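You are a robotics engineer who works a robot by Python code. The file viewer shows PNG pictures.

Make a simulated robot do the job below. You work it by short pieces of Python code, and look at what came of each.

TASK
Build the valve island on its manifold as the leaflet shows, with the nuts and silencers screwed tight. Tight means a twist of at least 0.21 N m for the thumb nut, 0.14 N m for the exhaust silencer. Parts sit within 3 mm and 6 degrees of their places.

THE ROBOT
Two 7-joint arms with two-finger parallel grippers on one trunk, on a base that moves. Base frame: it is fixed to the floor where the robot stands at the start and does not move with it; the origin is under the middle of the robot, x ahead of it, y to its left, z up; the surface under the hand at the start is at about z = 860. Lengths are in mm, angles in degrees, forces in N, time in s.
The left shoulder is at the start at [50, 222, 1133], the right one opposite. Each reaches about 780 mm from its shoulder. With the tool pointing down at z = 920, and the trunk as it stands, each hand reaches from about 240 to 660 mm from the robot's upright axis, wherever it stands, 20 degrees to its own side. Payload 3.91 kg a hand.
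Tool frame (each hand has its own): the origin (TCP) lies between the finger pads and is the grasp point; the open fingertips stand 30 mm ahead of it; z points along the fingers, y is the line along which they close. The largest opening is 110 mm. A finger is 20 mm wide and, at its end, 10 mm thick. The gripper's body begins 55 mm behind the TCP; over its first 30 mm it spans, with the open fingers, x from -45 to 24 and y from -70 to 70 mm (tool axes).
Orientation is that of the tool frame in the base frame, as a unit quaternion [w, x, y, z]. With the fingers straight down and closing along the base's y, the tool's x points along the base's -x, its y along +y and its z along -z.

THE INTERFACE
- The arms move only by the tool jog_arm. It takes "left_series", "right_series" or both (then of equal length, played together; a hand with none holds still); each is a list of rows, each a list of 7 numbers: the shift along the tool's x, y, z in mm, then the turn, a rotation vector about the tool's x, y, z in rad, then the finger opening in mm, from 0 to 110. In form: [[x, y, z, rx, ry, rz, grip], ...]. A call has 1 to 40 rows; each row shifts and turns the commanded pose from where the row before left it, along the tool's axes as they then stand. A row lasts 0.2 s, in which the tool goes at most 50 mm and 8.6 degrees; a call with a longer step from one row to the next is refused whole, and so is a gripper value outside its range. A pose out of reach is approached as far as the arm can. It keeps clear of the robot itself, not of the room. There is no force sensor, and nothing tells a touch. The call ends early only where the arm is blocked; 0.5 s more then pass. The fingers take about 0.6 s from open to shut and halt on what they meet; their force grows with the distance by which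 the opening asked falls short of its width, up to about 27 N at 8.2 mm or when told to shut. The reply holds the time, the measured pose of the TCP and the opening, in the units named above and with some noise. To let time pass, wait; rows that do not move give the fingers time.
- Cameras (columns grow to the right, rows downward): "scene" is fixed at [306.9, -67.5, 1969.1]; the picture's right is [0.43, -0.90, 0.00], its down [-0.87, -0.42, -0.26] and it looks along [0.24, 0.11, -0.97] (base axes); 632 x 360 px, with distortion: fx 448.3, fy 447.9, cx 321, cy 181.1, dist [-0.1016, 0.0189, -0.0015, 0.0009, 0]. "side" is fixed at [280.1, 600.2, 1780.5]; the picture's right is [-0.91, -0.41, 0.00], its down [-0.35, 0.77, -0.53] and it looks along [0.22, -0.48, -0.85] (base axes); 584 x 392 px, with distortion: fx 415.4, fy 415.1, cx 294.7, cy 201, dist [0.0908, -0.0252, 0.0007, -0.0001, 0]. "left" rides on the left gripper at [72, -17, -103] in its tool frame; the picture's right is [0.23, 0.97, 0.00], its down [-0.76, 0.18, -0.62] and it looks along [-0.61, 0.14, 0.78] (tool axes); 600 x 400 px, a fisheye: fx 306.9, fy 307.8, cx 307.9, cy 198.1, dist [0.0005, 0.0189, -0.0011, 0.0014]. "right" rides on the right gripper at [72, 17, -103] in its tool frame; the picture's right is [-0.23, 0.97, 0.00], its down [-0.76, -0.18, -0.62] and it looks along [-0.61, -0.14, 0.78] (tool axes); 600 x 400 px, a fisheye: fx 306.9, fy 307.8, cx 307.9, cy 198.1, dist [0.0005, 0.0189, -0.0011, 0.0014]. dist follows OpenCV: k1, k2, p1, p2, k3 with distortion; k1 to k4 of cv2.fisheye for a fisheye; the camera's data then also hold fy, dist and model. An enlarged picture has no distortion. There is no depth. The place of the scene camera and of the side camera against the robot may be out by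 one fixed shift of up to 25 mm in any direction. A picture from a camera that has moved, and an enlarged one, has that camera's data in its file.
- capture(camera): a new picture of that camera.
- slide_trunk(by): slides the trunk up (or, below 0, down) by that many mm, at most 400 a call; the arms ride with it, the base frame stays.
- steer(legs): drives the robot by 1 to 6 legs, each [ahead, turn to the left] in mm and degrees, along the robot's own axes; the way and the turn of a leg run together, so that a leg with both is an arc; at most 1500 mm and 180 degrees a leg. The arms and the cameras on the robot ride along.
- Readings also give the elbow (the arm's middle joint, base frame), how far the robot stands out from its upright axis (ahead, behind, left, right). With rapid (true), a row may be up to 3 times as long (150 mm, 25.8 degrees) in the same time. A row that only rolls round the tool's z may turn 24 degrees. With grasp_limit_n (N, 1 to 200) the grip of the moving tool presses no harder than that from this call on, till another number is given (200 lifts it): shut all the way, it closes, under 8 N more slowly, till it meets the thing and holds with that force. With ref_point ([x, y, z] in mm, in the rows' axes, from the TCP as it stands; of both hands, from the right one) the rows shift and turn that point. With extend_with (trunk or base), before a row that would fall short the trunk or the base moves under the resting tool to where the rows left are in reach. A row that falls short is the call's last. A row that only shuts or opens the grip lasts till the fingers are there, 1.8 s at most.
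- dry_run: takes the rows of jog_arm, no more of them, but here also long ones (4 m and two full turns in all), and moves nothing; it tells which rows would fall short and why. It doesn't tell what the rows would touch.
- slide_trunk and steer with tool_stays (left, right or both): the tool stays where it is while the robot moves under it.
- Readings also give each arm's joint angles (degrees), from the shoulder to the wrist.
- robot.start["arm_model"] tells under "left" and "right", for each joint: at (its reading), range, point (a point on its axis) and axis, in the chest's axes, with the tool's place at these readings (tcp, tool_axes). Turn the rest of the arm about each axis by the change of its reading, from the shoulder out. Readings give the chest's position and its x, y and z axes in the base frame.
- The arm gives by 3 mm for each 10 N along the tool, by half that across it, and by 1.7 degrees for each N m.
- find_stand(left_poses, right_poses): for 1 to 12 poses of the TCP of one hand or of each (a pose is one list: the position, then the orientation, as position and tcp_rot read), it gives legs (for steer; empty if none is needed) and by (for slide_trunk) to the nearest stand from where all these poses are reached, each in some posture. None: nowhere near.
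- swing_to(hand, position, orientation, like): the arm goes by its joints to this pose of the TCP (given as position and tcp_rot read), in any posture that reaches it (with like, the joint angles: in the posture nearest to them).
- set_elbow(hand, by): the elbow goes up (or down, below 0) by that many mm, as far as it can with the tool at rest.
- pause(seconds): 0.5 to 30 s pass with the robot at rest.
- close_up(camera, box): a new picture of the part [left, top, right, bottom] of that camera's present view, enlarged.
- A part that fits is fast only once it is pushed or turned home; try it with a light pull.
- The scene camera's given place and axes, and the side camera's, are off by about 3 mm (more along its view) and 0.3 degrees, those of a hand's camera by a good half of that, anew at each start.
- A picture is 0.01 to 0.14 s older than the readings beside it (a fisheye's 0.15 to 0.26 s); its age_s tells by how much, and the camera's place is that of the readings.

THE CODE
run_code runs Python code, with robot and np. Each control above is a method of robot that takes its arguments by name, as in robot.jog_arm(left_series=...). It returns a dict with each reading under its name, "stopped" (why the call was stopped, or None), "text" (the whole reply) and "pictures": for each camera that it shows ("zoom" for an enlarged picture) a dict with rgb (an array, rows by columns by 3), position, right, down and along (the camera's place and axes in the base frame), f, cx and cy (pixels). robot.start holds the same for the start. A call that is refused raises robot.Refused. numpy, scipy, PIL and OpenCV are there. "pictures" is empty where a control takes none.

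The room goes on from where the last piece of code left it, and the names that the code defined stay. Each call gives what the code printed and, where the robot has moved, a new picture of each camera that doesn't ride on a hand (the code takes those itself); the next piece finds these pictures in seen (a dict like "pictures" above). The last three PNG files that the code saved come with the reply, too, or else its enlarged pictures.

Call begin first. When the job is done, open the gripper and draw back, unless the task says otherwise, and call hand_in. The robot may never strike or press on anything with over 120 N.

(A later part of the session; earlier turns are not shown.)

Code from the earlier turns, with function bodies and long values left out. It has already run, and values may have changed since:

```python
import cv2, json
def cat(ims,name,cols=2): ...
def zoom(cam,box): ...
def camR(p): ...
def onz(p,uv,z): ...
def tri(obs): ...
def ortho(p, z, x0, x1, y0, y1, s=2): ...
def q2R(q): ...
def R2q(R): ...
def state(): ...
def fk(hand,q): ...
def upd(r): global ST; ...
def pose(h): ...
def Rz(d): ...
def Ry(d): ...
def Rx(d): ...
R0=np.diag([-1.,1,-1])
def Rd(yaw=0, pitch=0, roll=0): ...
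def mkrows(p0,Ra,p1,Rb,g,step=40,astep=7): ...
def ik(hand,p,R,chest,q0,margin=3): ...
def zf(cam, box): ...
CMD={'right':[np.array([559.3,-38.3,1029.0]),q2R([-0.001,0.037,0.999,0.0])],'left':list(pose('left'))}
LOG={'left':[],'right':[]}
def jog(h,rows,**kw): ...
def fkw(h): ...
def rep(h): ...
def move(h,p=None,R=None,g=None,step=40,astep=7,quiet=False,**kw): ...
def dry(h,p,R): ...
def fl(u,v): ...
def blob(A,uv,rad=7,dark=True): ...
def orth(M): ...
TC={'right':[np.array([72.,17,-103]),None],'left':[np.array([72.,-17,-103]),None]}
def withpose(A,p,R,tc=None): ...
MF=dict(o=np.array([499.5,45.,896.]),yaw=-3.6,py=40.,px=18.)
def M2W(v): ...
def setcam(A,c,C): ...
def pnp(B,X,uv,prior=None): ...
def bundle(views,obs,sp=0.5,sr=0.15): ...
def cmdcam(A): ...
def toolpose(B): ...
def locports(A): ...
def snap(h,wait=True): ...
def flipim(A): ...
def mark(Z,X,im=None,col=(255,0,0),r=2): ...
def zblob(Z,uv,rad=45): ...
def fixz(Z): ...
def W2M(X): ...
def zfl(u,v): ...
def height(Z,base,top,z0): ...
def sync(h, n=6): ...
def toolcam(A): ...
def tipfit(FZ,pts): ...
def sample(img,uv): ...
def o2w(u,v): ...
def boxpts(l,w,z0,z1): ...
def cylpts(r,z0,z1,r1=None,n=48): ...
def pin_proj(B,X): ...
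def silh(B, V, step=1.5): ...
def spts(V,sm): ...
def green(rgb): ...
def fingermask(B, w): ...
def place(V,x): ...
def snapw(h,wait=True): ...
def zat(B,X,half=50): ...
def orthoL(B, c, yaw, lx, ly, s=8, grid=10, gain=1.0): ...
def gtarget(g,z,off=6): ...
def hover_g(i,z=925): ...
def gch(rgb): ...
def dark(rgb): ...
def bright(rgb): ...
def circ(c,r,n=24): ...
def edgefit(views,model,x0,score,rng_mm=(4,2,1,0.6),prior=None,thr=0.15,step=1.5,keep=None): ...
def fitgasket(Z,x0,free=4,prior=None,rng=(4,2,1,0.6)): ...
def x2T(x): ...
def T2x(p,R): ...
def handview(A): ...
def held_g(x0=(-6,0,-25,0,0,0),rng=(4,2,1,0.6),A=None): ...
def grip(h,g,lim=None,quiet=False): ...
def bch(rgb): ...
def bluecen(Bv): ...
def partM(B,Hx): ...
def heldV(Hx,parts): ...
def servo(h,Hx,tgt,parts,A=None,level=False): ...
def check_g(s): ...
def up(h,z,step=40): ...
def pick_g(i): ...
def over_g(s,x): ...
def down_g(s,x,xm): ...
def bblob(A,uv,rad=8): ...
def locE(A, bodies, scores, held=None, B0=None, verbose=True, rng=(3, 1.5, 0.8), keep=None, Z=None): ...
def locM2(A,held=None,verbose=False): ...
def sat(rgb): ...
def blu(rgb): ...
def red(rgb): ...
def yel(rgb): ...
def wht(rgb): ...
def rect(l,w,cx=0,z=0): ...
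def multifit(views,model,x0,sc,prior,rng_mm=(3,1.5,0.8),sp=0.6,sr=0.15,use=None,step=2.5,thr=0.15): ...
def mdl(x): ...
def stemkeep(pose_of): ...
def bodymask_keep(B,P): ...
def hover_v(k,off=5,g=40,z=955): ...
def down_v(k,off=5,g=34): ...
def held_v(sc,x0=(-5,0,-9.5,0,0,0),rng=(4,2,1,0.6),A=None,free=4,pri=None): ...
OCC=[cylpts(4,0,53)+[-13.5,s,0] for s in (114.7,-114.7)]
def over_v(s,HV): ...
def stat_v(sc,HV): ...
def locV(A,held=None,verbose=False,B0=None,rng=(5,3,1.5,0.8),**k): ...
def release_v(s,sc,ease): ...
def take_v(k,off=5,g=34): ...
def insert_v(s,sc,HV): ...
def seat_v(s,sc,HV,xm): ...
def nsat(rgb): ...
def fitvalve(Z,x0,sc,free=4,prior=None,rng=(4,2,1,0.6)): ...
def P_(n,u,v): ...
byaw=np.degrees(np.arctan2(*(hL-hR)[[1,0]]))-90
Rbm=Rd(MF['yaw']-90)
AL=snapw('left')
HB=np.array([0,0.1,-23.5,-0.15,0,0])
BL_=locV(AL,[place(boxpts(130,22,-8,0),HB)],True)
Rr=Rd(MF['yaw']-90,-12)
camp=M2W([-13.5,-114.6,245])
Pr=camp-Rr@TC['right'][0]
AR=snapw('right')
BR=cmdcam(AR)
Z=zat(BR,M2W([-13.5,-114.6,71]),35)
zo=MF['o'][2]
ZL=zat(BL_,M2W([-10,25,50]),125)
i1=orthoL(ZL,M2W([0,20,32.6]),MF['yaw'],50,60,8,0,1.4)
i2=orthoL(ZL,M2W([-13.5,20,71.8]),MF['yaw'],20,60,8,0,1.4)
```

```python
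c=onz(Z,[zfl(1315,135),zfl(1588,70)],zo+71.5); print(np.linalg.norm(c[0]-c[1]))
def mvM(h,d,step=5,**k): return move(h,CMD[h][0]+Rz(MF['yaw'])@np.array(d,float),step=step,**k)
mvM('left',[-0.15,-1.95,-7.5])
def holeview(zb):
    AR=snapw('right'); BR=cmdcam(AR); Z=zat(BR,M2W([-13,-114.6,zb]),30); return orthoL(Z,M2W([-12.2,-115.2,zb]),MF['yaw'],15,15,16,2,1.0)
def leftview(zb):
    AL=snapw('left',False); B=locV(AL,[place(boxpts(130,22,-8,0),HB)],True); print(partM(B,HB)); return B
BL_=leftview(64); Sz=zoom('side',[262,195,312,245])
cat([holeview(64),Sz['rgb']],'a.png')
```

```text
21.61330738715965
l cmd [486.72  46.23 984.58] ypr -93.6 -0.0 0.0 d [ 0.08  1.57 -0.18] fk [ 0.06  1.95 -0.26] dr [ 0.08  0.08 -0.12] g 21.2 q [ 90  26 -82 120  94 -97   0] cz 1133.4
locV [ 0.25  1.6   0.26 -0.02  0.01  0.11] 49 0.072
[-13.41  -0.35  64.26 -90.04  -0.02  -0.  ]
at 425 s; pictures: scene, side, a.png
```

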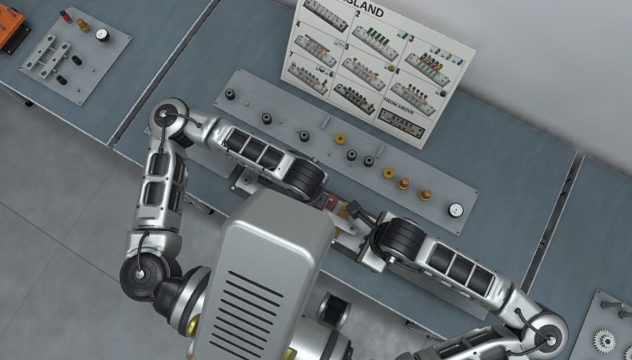

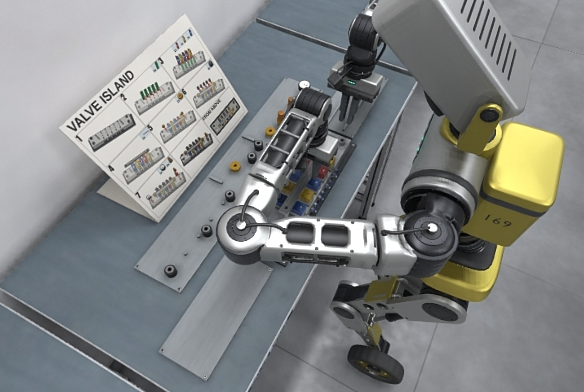

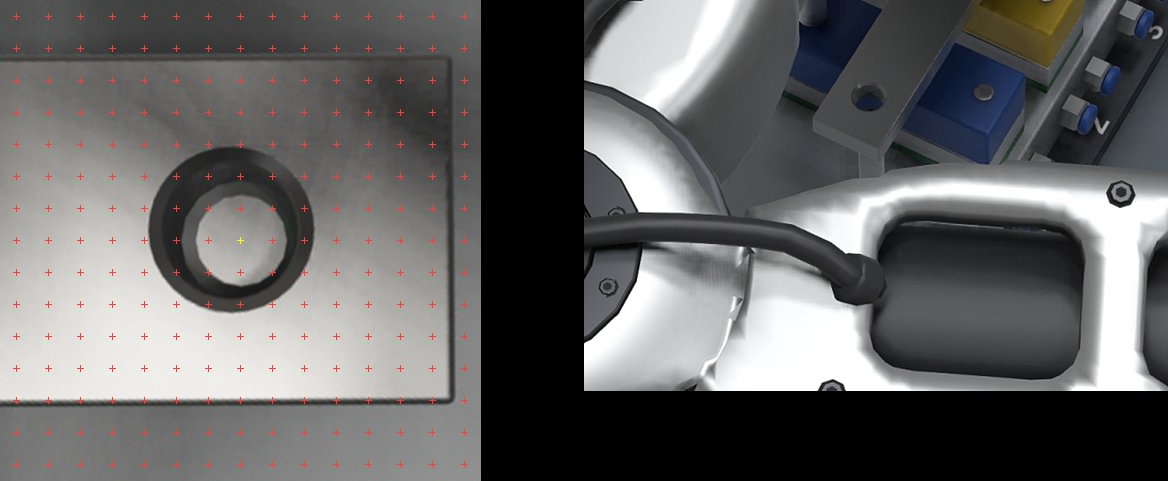

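```python
ims=[]
for d,zb in (([-0.6,-0.5,-2.5],61.7),([0,0,-3],58.7),([0,0,-4],54.7)):
    mvM('left',d,2); ims.append(holeview(zb)); BL_=leftview(zb); ims.append(zoom('side',[268,195,308,235])['rgb'])
cat(ims[0::2]+ims[1::2],'a.png',3)
```

```text
l cmd [486.09  45.77 982.08] ypr -93.6 -0.0 0.0 d [ 0.11  0.43 -0.08] fk [-0.15  1.41 -0.79] dr [ 0.08  0.08 -0.12] g 21.2 q [ 90  26 -82 120  94 -97   1] cz 1133.3
locV [ 0.34  0.49 -0.67 -0.01  0.    0.07] 59 0.07
[-13.84  -1.95  60.83 -90.08  -0.01  -0.  ]
l cmd [486.09  45.77 979.08] ypr -93.6 -0.0 0.0 d [ 0.51  2.83 -0.08] fk [-0.66  2.25 -0.16] dr [ 0.08  0.08 -0.21] g 21.2 q [ 89  26 -82 120  93 -97   1] cz 1133.4
locV [ 0.07  1.32 -0.24 -0.02  0.01  0.08] 64 0.063
[-14.17  -1.13  58.26 -90.07  -0.02  -0.01]
l cmd [486.09  45.77 975.08] ypr -93.6 -0.0 0.0 d [0.31 1.63 1.72] fk [-0.38  2.23  0.34] dr [ 0.08  0.08 -0.21] g 21.2 q [ 89  26 -82 120  93 -97   0] cz 1133.3
locV [ 0.41  1.24 -0.21 -0.01  0.01  0.07] 60 0.049
[-13.83  -1.19  54.29 -90.08  -0.01  -0.01]
at 428 s; pictures: scene, side, a.png
```

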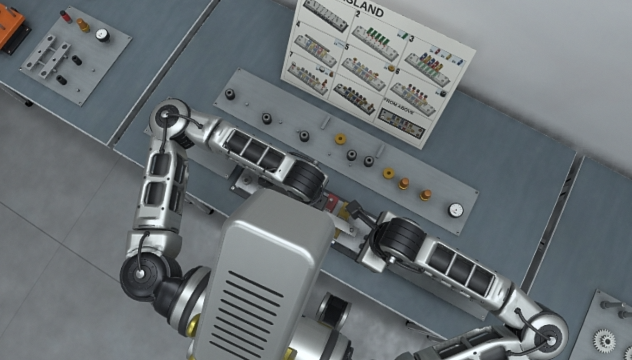

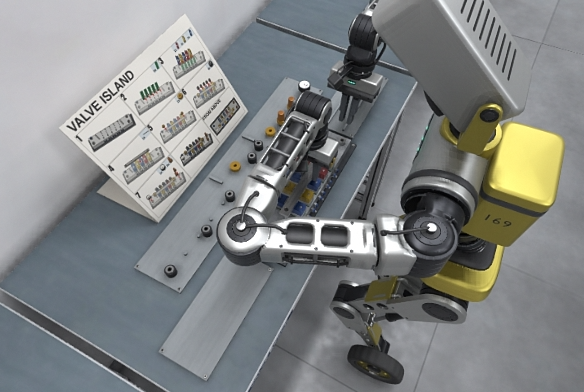

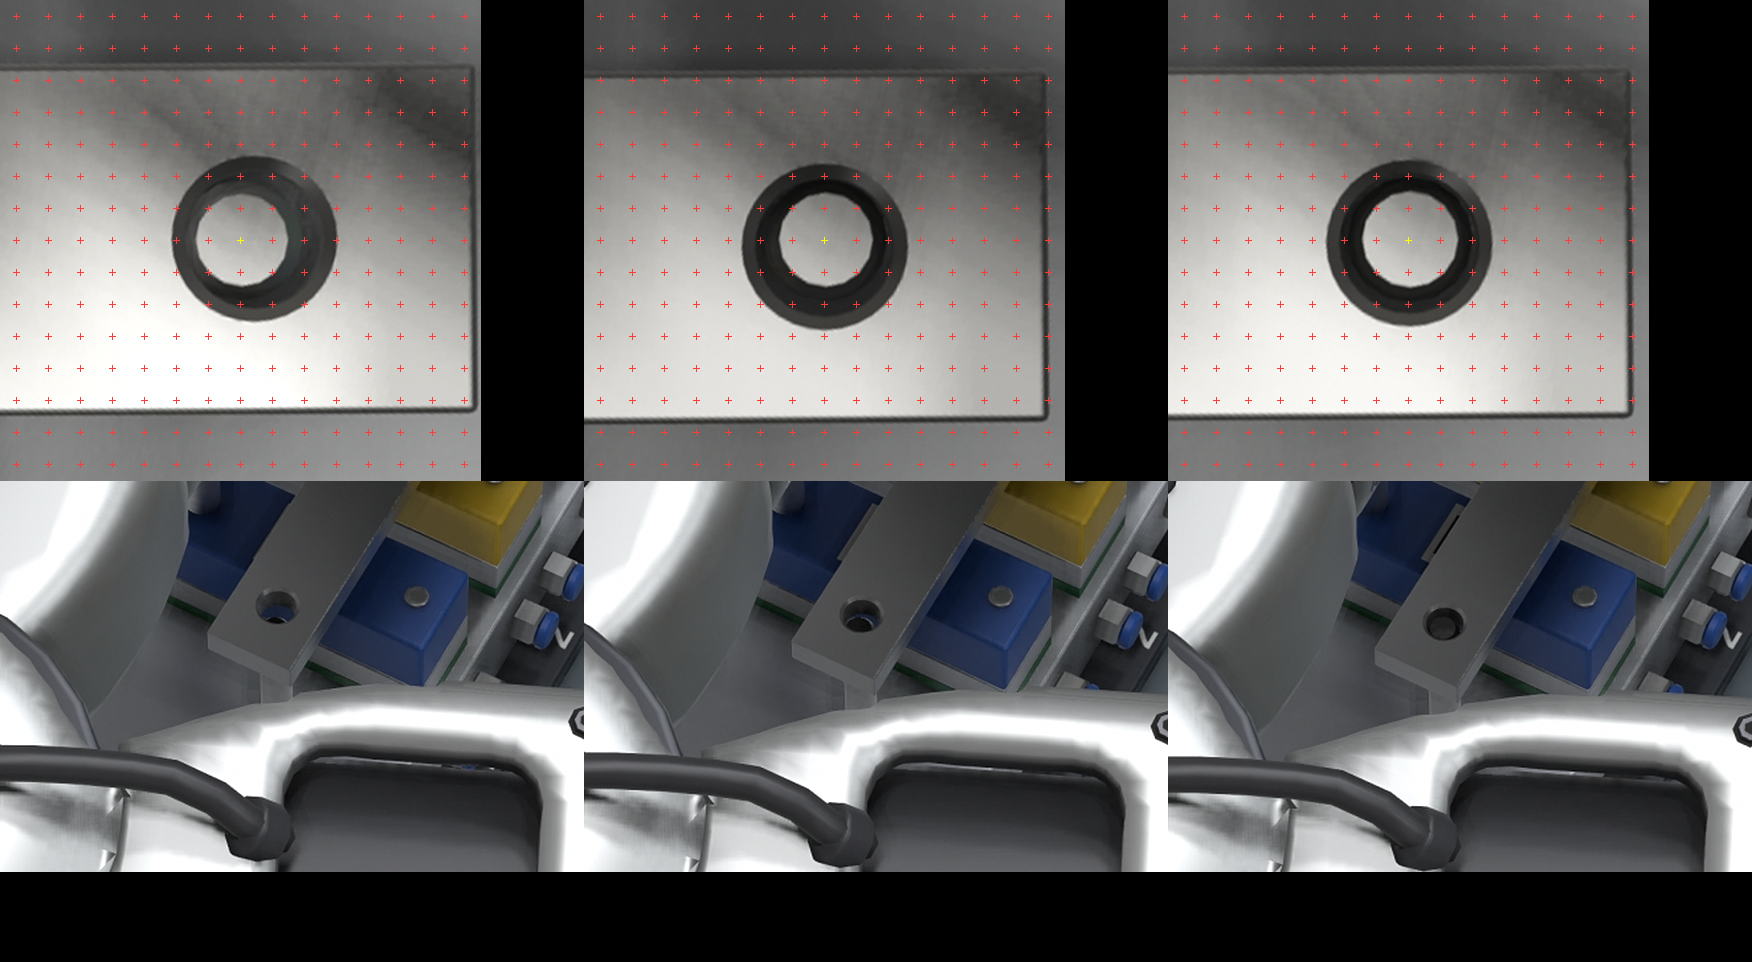

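```python
mvM('left',[0,0,-6],2); BL_=leftview(48); mvM('left',[0,0,-6],2); BL_=leftview(42)
i1=holeview(42); s1=zoom('side',[268,195,308,235])['rgb']
grip('left',29); up('left',CMD['left'][0][2]+12,4); up('left',1030,20)
i2=holeview(41); s2=zoom('side',[268,195,308,235])['rgb']
move('right',CMD['right'][0]+[0,-110,20],Rd(MF['yaw']-90),step=20,quiet=True); move('right',[500,-300,1050],Rd(MF['yaw']),step=20)
move('left',M2W([-40,0,135]),Rd(MF['yaw']),g=100)
A=snapw('left'); B=locV(A,None,True)
cat([i1,s1,i2,s2],'a.png'); cat([flipim(A),flipim(zat(B,M2W([-14,115,45]),45)),flipim(zat(B,M2W([-14,-115,45]),45))],'b.png',3)
```

```text
l cmd [486.09  45.77 969.08] ypr -93.6 -0.0 0.0 d [2.01 0.13 0.72] fk [ 0.02  2.14 -0.42] dr [ 0.08  0.08 -0.12] g 21.2 q [ 88  26 -83 120  92 -96   0] cz 1133.3
locV [ 0.62  1.05  1.45 -0.01 -0.02  0.1 ] 61 0.056
[-13.59  -1.37  49.95 -90.05  -0.01   0.02]
l cmd [486.09  45.77 963.08] ypr -93.6 -0.0 0.0 d [0.31 2.43 1.02] fk [-0.37  2.39  0.33] dr [ 0.08  0.08 -0.21] g 21.2 q [ 88  26 -84 120  91 -96   0] cz 1133.4
locV [ 0.48  1.53  0.96 -0.   -0.01  0.07] 62 0.033
[-13.76  -0.89  43.46 -90.08  -0.     0.01]
grip 29.2
r cmd [ 500. -300. 1050.] ypr -3.6 -0.0 -0.0 d [0.4 1.2 0.5] fk [0.6  1.1  1.75] dr [-0.1   0.35  0.17] g 9.9 q [  89   73  -67  123  -78  108 -124] cz 1142.9
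l cmd [ 460.55   49.83 1032.08] ypr -3.6 -0.0 0.0 d [ 0.35  0.77 -0.28] fk [ 0.59  1.17 -0.38] dr [-0.11  0.    0.05] g 100.0 q [100  27 -82 123 104 -96  94] cz 1138.7
locV [ 0.44  1.7  -0.22 -0.04 -0.08  0.12] 111 0.103
at 442 s; pictures: scene, side, a.png, b.png
```

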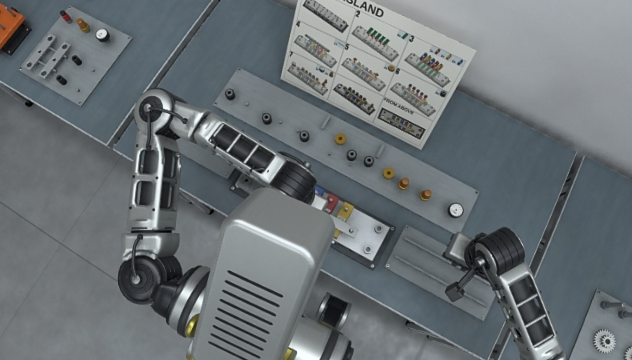

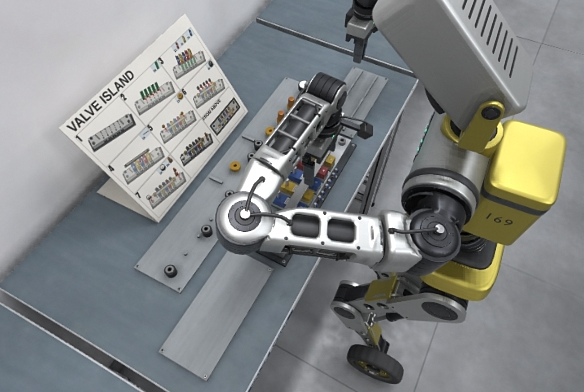

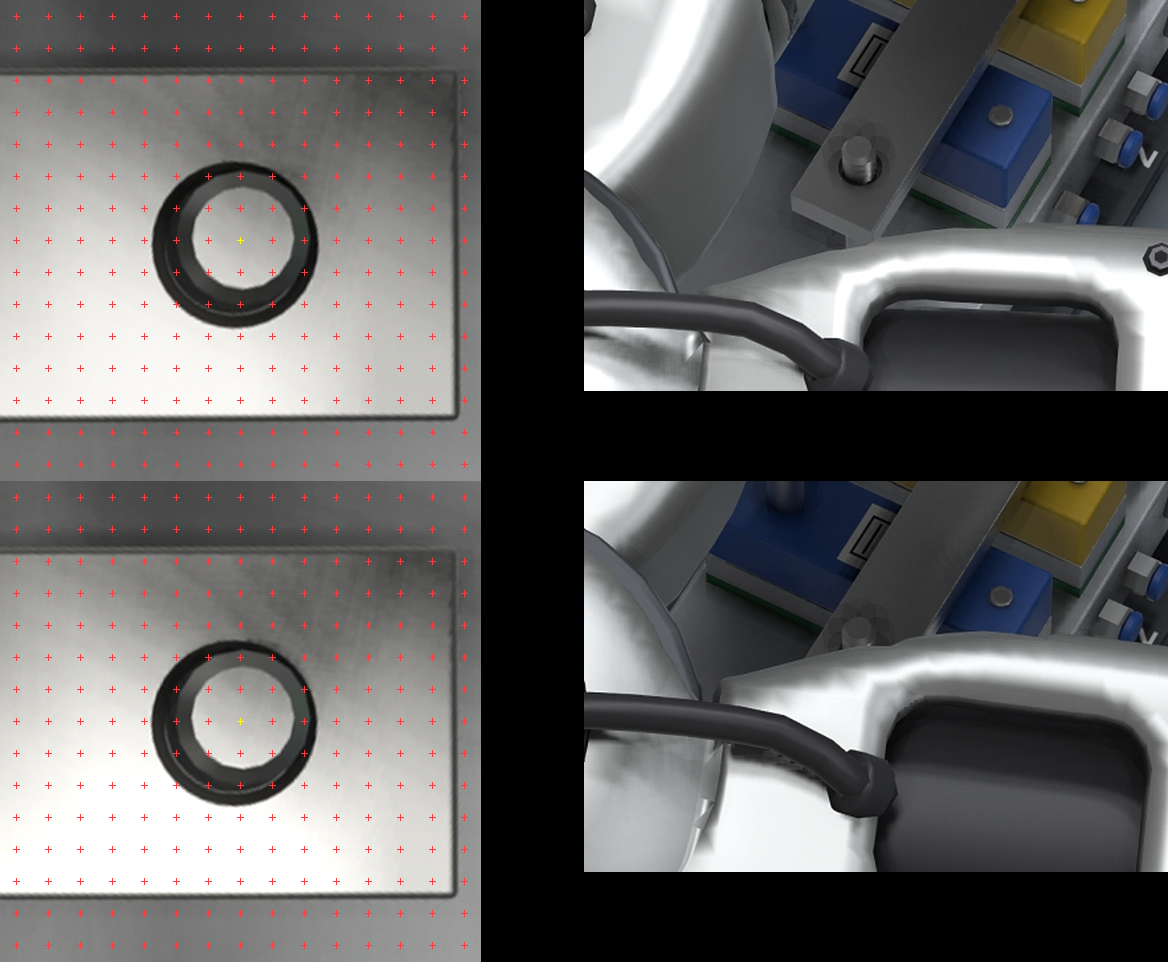

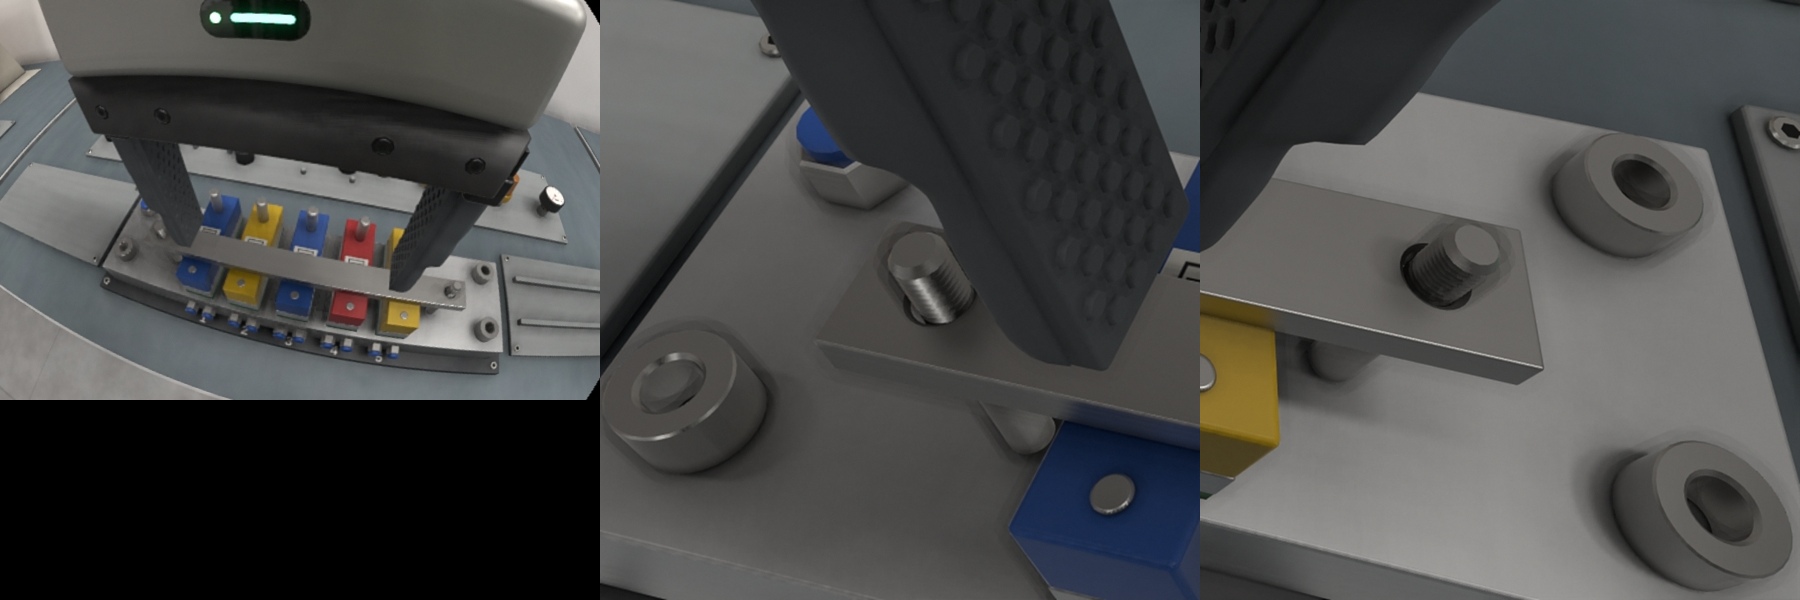

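```python
OCC=OCC+[boxpts(22,257,33,41)+[-14,0,0]]
N1=np.array([691,58.4,878.])
NV=[]
for P,yw in (([660,60,960],-4),([691,90,960],-94),([691,58.4,930],-4)):
    move('left',np.r_[P[:2],1000],Rd(yw),g=60,quiet=True); move('left',np.array(P)+[0,0,3],quiet=True); move('left',P); B=cmdcam(snapw('left')); NV.append(zat(B,N1-[0,0,4],40))
print(tri([(Z,(300,300)) for Z in NV]))
cat([cv2.convertScaleAbs(flipim(z),alpha=1.4) for z in NV],'a.png',3)
```

```text
l cmd [660.  60. 960.] ypr -4.0 -0.0 0.0 d [0.5 0.4 3.1] fk [ 0.34 -0.04  1.76] dr [ 0.11 -0.   -0.24] g 60.1 q [ 91  19 -88  79  90 -93  56] cz 1135.1
l cmd [691.  90. 960.] ypr -94.0 -0.0 0.0 d [-0.1 -0.1  2.9] fk [-0.5   0.24  1.76] dr [ 0.01  0.32 -0.05] g 60.1 q [ 90  20 -86  71  89 -94 -42] cz 1132.3
l cmd [691.   58.4 930. ] ypr -4.0 -0.0 0.0 d [1.2 0.5 3.1] fk [1.71 0.25 2.8 ] dr [-0.12 -0.11 -0.36] g 60.1 q [ 88  15 -87  68  87 -91  49] cz 1129.4
(array([690.69,  57.98, 871.46]), array([0.43, 0.49, 0.11]))
at 456 s; pictures: scene, side, a.png
```

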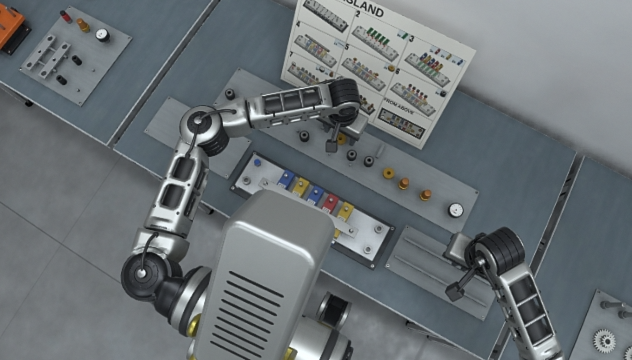

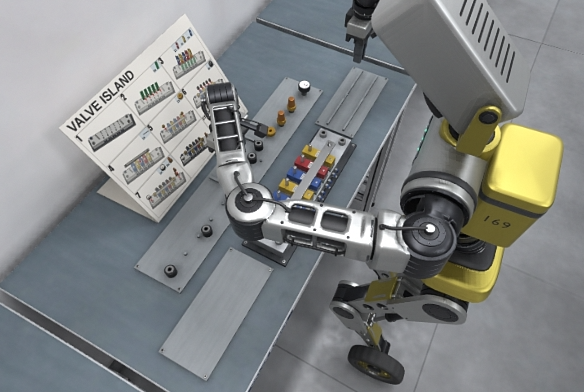

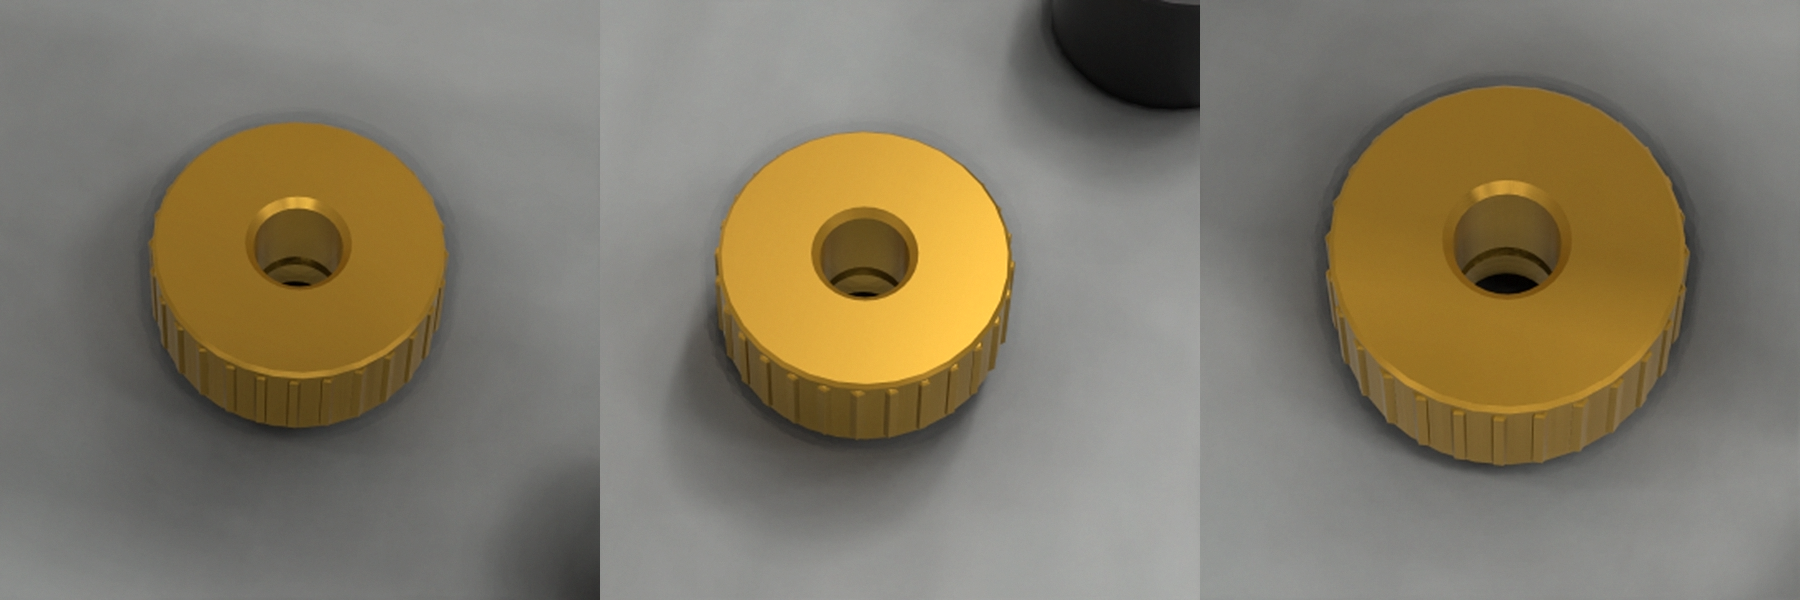

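```python
def resync(h,n=4):
    d=np.mean([l['pm']-l['p'] for l in LOG[h][-n:]],0); CMD[h][0]=CMD[h][0]+d
    for l in LOG[h][-12:]: l['p']=l['p']+d
    print('resync',h,d); return d
d=resync('left',6)
for Z in NV: Z['position']=Z['position']+d
c,res=tri([(NV[0],zfl(298,243)),(NV[1],zfl(865,254)),(NV[2],zfl(1507,239))]); print(c,res)
cat([orthoL(Z,onz(Z,[zfl(*u)],c[2])[0],yw,24,20,14,5,1.4) for Z,u,yw in zip(NV,[(298,243),(865,254),(1507,239)],(-4,-94,-4))],'a.png',3); print([Z['position'] for Z in NV])
```

```text
resync left [ 0.65 -0.13  2.4 ]
[694.14  57.75 880.32] [0.38 0.45 0.44]
[array([ 587.37,   47.65, 1067.25]), array([ 679.43,  163.15, 1067.25]), array([ 618.37,   46.05, 1037.25])]
at 456 s; pictures: a.png
```

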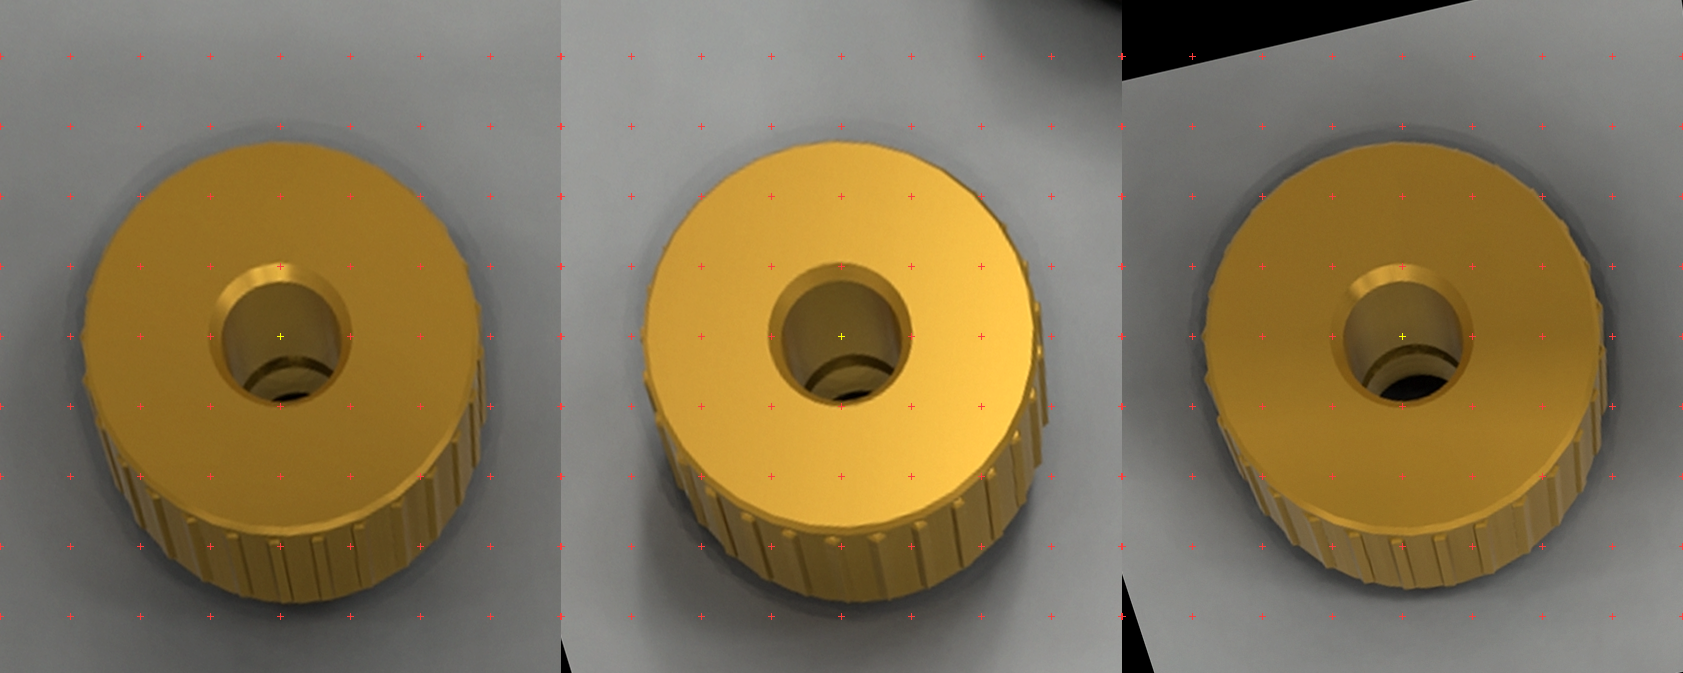

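```python
def brass(rgb):
    f=cv2.GaussianBlur(rgb.astype(np.float32),(0,0),0.6); return (f[...,0]-f[...,2])/(f.sum(2)/3+25)*1.2
def nutV(r=14.1,h=10.4): return np.r_[cylpts(r,-h,-0.5),circ([0,0,0],r-0.45,48)]
for Z in NV:
    x,info=edgefit([Z],lambda x:[nutV(x[2],x[3])+[x[0],x[1],880.3]],[694,57.7,14,10],brass,step=1.0); print(x,info['n'],info['med'])
NUT=nutV(14.1,10.4)
def fitround(Z,V,x0,sc,rng=(4,2,1,0.6),tilt=False,prior=None,keep=None):
    if tilt: return edgefit([Z],lambda y:[place(V,np.r_[y[:3],0,y[3:]])],np.r_[x0[:3],0,0],sc,rng,prior=prior,step=1.0,keep=keep)
    return edgefit([Z],lambda y:[V+y],np.array(x0[:3],float),sc,rng,prior=prior,step=1.0,keep=keep)
def held_r(h,V,x0,sc,half=55,A=None,dz=-5,**k):
    A=A or snapw(h); H=handview(A); Z=zat(H,np.array(x0[:3],float)+[0,0,dz],half); x,info=fitround(Z,V,x0,sc,**k); info['Z']=Z
    print('in hand',x,info['n'],round(info['med'],3),'sd',info['sd']); return x,info,A
def goto_rel(h,x,want,step=6,quiet=True):
    p,R=CMD[h]; move(h,p+R@R0.T@(np.array(x[:3])-np.array(want)),step=step,quiet=quiet)
move('left',[694.1,57.7,918],Rd(-4),g=44,step=10,quiet=True); move('left',[694.1,57.7,914],step=10)
x,i1,A=held_r('left',NUT,[0,0,-33.7],brass)
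goto_rel('left',x,[0,0.1,-19.5]); x,i2,A=held_r('left',NUT,[0,0,-19.5],brass)
cat(i1['ims']+i2['ims'],'a.png')
```

```text
[693.99  58.06  14.34   9.73] 65 0.04868274166293202
[694.59  57.51  14.34   9.99] 66 0.04358346528638079
[693.51  57.58  14.31   9.8 ] 66 0.05693093219848198
l cmd [694.1  57.7 914. ] ypr -4.0 -0.0 0.0 d [ 0.1 -1.  -0.1] fk [-0.7  -0.19 -0.05] dr [-0.12 -0.11 -0.36] g 44.0 q [ 85  14 -88  67  86 -88  48] cz 1137.5
in hand [ -0.96   0.15 -31.61] 66 0.071 sd [0.14 0.05 0.25]
in hand [  0.24  -0.45 -19.65] 66 0.057 sd [0.13 0.05 0.22]
at 460 s; pictures: scene, side, a.png
```

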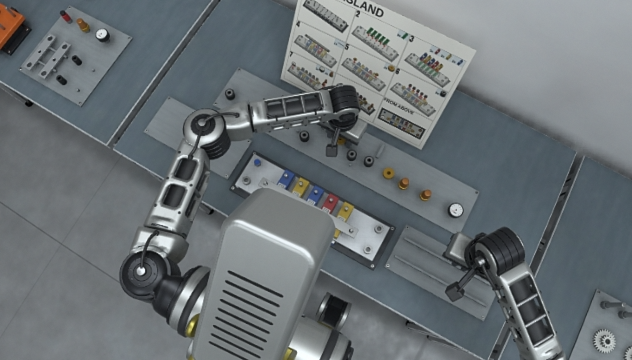

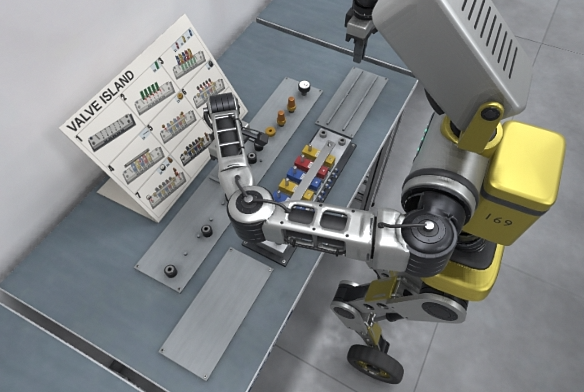

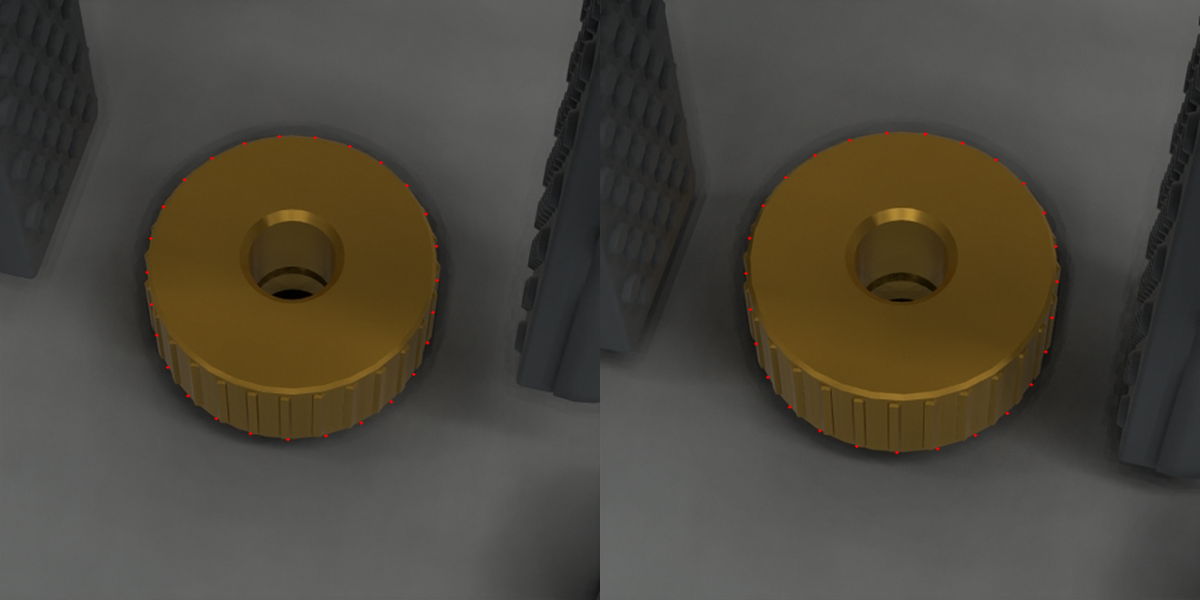

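```python
NUT=nutV(14.33,9.85)
x,i2,A=held_r('left',NUT,[0,0,-21],brass)
p,R=CMD['left']; tgt=p+R@R0.T@(x-np.array([0,0.1,-20]))
move('left',tgt+[0,0,4],quiet=True); move('left',tgt,quiet=True); x,i2,A=held_r('left',NUT,[0,0,-20],brass)
grip('left',0,200); up('left',CMD['left'][0][2]+20,6)
HN,i3,A=held_r('left',NUT,x,brass); cat(i2['ims']+i3['ims'],'a.png')
```

```text
in hand [  0.75  -0.27 -21.18] 65 0.053 sd [0.13 0.05 0.22]
in hand [  0.18   0.76 -19.01] 66 0.06 sd [0.13 0.05 0.22]
grip 26.0
in hand [  0.34   0.21 -19.39] 27 0.029 sd [0.16 0.09 0.28]
at 465 s; pictures: scene, side, a.png
```

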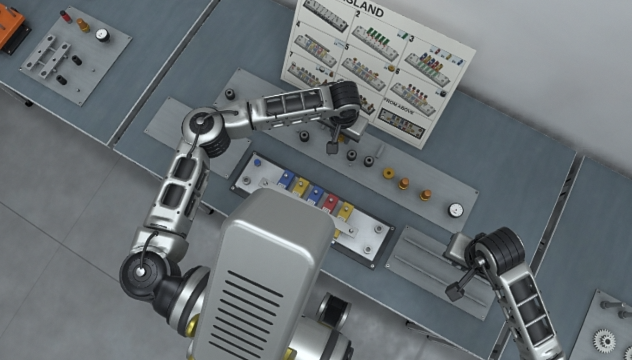

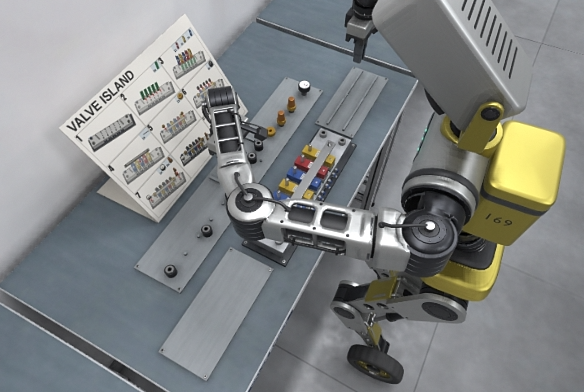

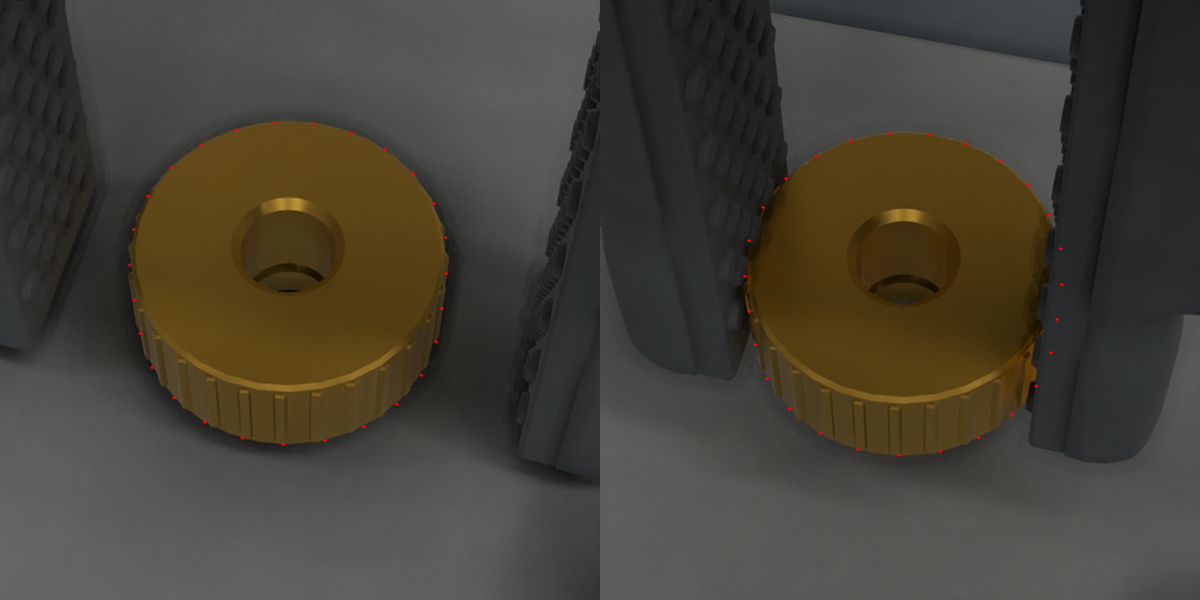

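```python
up('left',1025); SL=np.array([-14,115,53.]); SVs=[]
for off,yw in (([14,0,52],0),([0,-14,52],-90),([0,14,52],85)):
    move('left',M2W(SL+off+[0,0,4]),Rd(MF['yaw']+yw),quiet=True); move('left',M2W(SL+off)); A=snapw('left'); B=cmdcam(A); SVs.append((A,zat(B,M2W(SL-[0,0,5]),45)))
cat([cv2.convertScaleAbs(mark(z,M2W([SL]))[::-1,::-1],alpha=1.3) for a,z in SVs],'a.png',3)
```

```text
l cmd [ 507.69  162.09 1002.08] ypr -3.6 -0.0 0.0 d [-0.79  1.71 -0.38] fk [-0.8   1.4  -1.77] dr [ 0.12  0.11 -0.3 ] g 26.0 q [ 90  49 -79 125  96 -99  72] cz 1142.9
l cmd [ 492.84  149.   1002.08] ypr -93.6 -0.0 0.0 d [-1.34 -0.2  -0.78] fk [-0.97  0.86 -1.06] dr [0.17 0.16 0.04] g 26.0 q [  86   47  -76  128   94 -100  -12] cz 1149.6
l cmd [ 494.6   176.94 1002.08] ypr 81.4 -0.0 0.0 d [-0.2   0.46  0.42] fk [-1.49  1.53  0.99] dr [ 0.02  0.32 -0.41] g 26.0 q [ 85  53 -77 129  94 -99 157] cz 1157.1
at 479 s; pictures: scene, side, a.png
```

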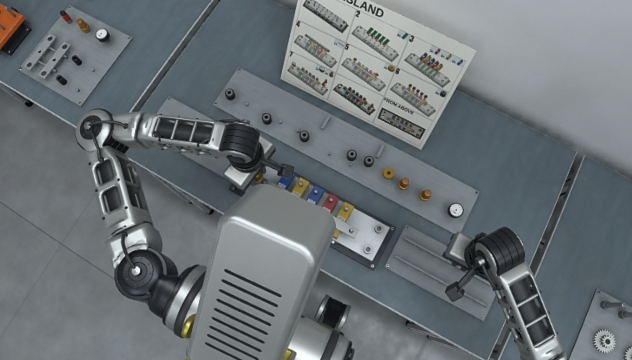

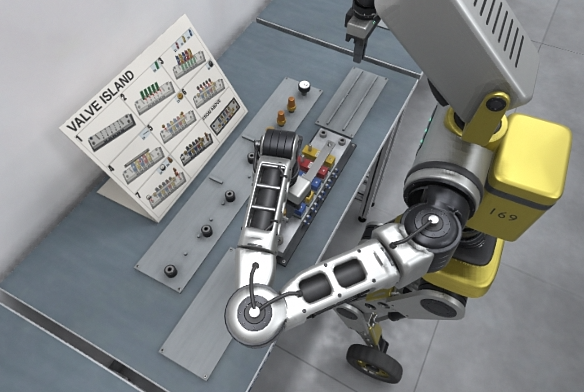

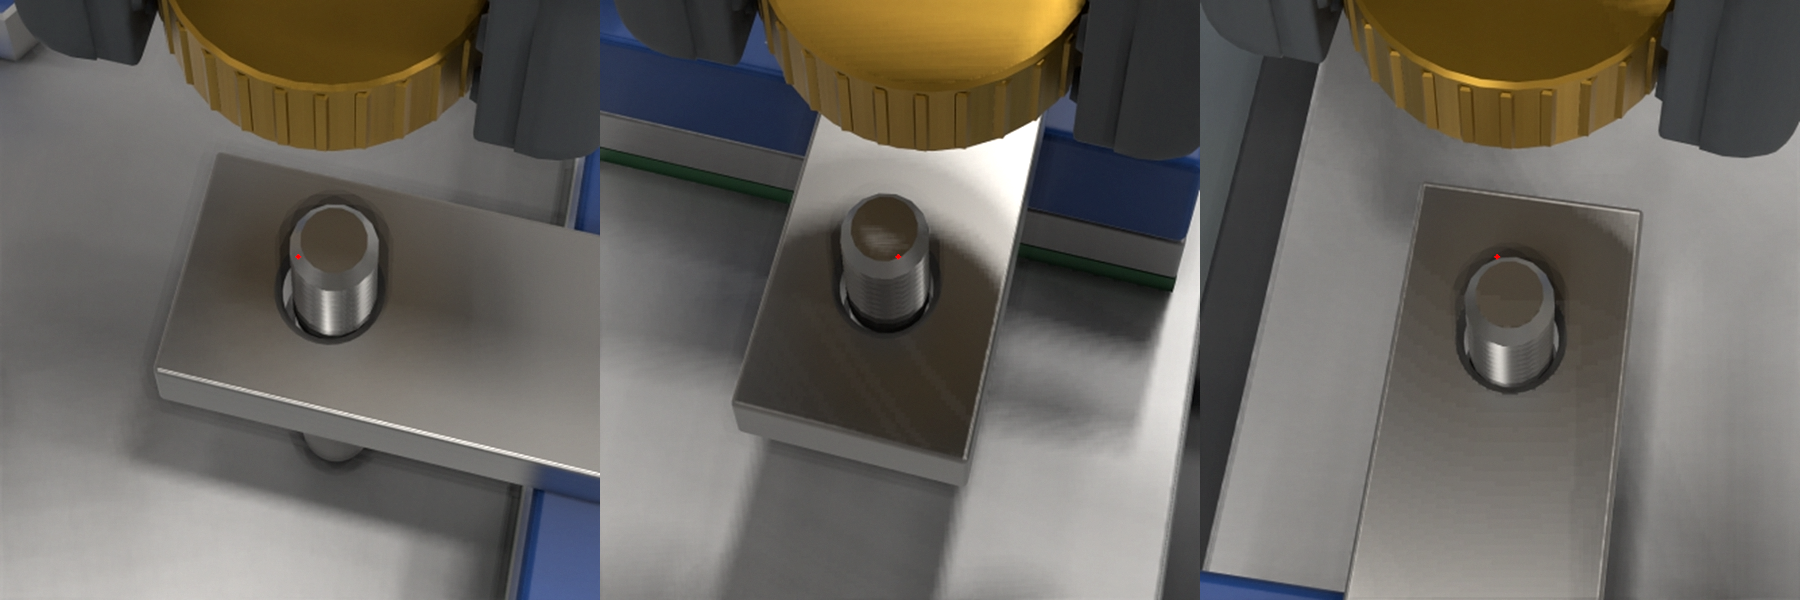

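```python
uvs=[(334,238),(885,227),(1509,293)]
c,res=tri([(z,zfl(*u)) for (a,z),u in zip(SVs,uvs)]); print(W2M(c),res)
for (a,z),u in zip(SVs,uvs): print(W2M(onz(z,[zfl(*u)],zo+52.5)))
B=locV(SVs[0][0],[NUT+HN],True); z=setcam(SVs[0][1],B['position'],camR(B)); print(W2M(onz(z,[zfl(*uvs[0])],zo+52.5)))
print('bar corners',W2M(onz(z,[zfl(218,154),zfl(157,369)],zo+40.5)),W2M(onz(z,[zfl(330,291)],zo+40.5)))
cat(B['info']['ims'],'a.png',1)
```

```text
[-12.1  112.27  52.78] [0.5  0.3  0.44]
[[-11.46 112.31  52.5 ]]
[[-12.18 112.46  52.5 ]]
[[-12.48 112.1   52.5 ]]
locV [-1.12  1.7  -1.73  0.03 -0.04  0.05] 141 0.054
[[-13.31 113.78  52.5 ]]
bar corners [[ -2.97 127.93  40.5 ]
 [-24.26 127.79  40.5 ]] [[-13.72 114.1   40.5 ]]
at 479 s; pictures: a.png
```

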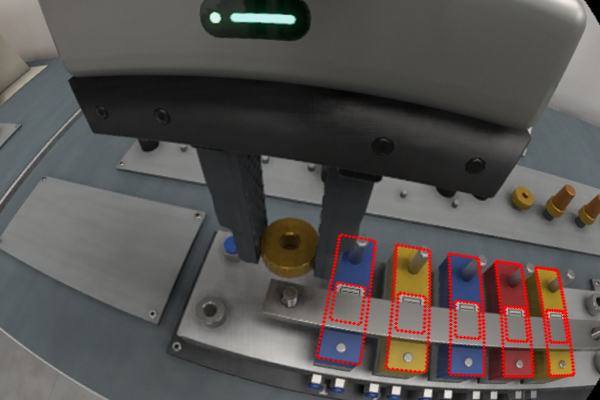

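```python
STUDc=c.copy()
def over(h,c,Hx,z,R,**k): 
    o=R@R0.T@np.array([Hx[0],Hx[1],0]); return move(h,np.r_[c[:2]-o[:2],z],R,**k)
Rm=Rd(MF['yaw'])
over('left',STUDc,HN,zo+100,Rm,quiet=True); over('left',STUDc,HN,zo+94,Rm,quiet=True); over('left',STUDc,HN,zo+90,Rm,quiet=True)
def nutstat(h,Hx,fit=False):
    A=snapw(h); B=locV(A,[NUT+Hx[:3]],False)
    if fit: Hx,info,A=held_r(h,NUT,Hx,brass,A=A)
    xm=partM(B,np.r_[Hx[:3],0,0,0]); print('cmd z %.1f'%(CMD[h][0][2]-zo),'read %.1f'%(pose(h)[0][2]-zo),'tcp vis %.2f'%(toolpose(B)[0][2]-zo),'nut',xm[:3],B['info']['n']); return xm,A,B
xm,A,B=nutstat('left',HN)
mvM('left',[-13.5-xm[0],113.9-xm[1],-2],quiet=True); xm,A,B=nutstat('left',HN)
for i in range(3):
    mvM('left',[0,0,-2],quiet=True); xm,A,B=nutstat('left',HN)
x,info,A=held_r('left',NUT,HN,brass,A=A); cat([flipim(A)]+info['ims'],'a.png')
```

```text
cmd z 90.0 read 90.0 tcp vis 90.03 nut [-11.35 113.7   70.64] 108
cmd z 88.0 read 87.7 tcp vis 88.21 nut [-14.09 113.77  68.82] 109
cmd z 86.0 read 87.6 tcp vis 86.57 nut [-13.81 113.66  67.18] 109
cmd z 84.0 read 86.0 tcp vis 85.74 nut [-12.86 113.76  66.35] 103
cmd z 82.0 read 82.9 tcp vis 82.97 nut [-12.78 113.96  63.58] 107
in hand [  0.09   0.18 -19.05] 26 0.029 sd [0.16 0.09 0.28]
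at 488 s; pictures: scene, side, a.png
```

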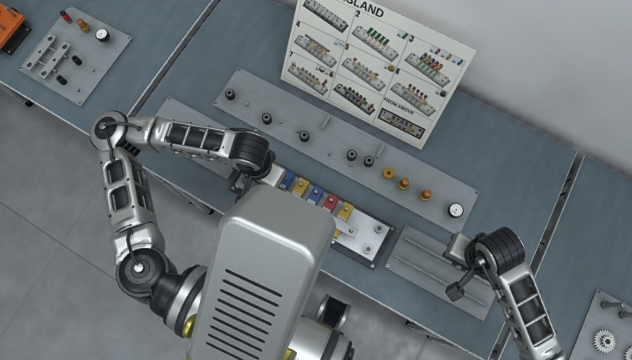

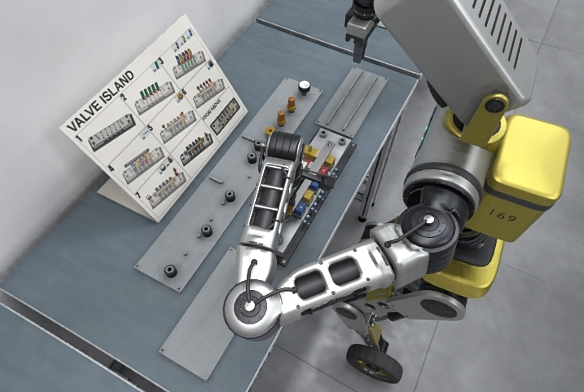

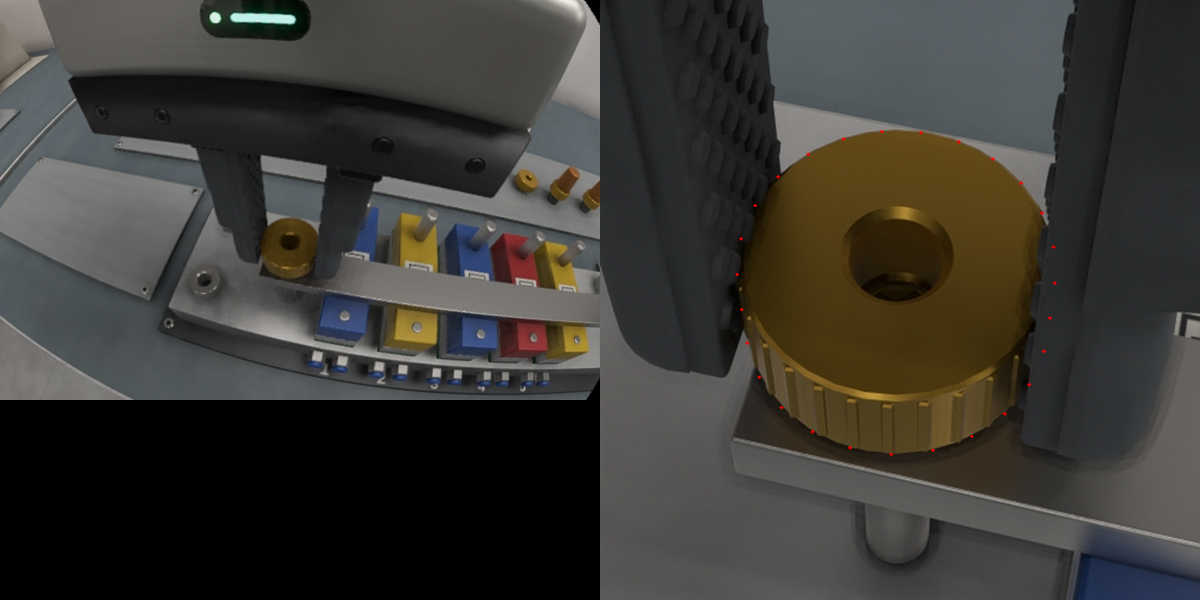

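```python
for i in range(2):
    mvM('left',[0,0,-2],quiet=True); xm,A,B=nutstat('left',HN)
x,info,A=held_r('left',NUT,HN,brass,A=A); cat([flipim(A)]+info['ims'],'a.png'); rep('left')
```

```text
cmd z 80.0 read 81.3 tcp vis 80.24 nut [-12.48 113.93  60.85] 88
cmd z 78.0 read 81.3 tcp vis 80.23 nut [-12.42 113.94  60.84] 86
in hand [  0.11   0.15 -19.13] 23 0.026 sd [0.17 0.09 0.29]
l cmd [492.96 160.27 975.08] ypr -3.6 -0.0 0.0 d [2.84 1.13 3.32] fk [ 0.81 -0.17  2.21] dr [-0.12 -0.11  0.05] g 26.2 q [  79   50  -75  129   89 -100   75] cz 1153.2
at 490 s; pictures: scene, side, a.png
```

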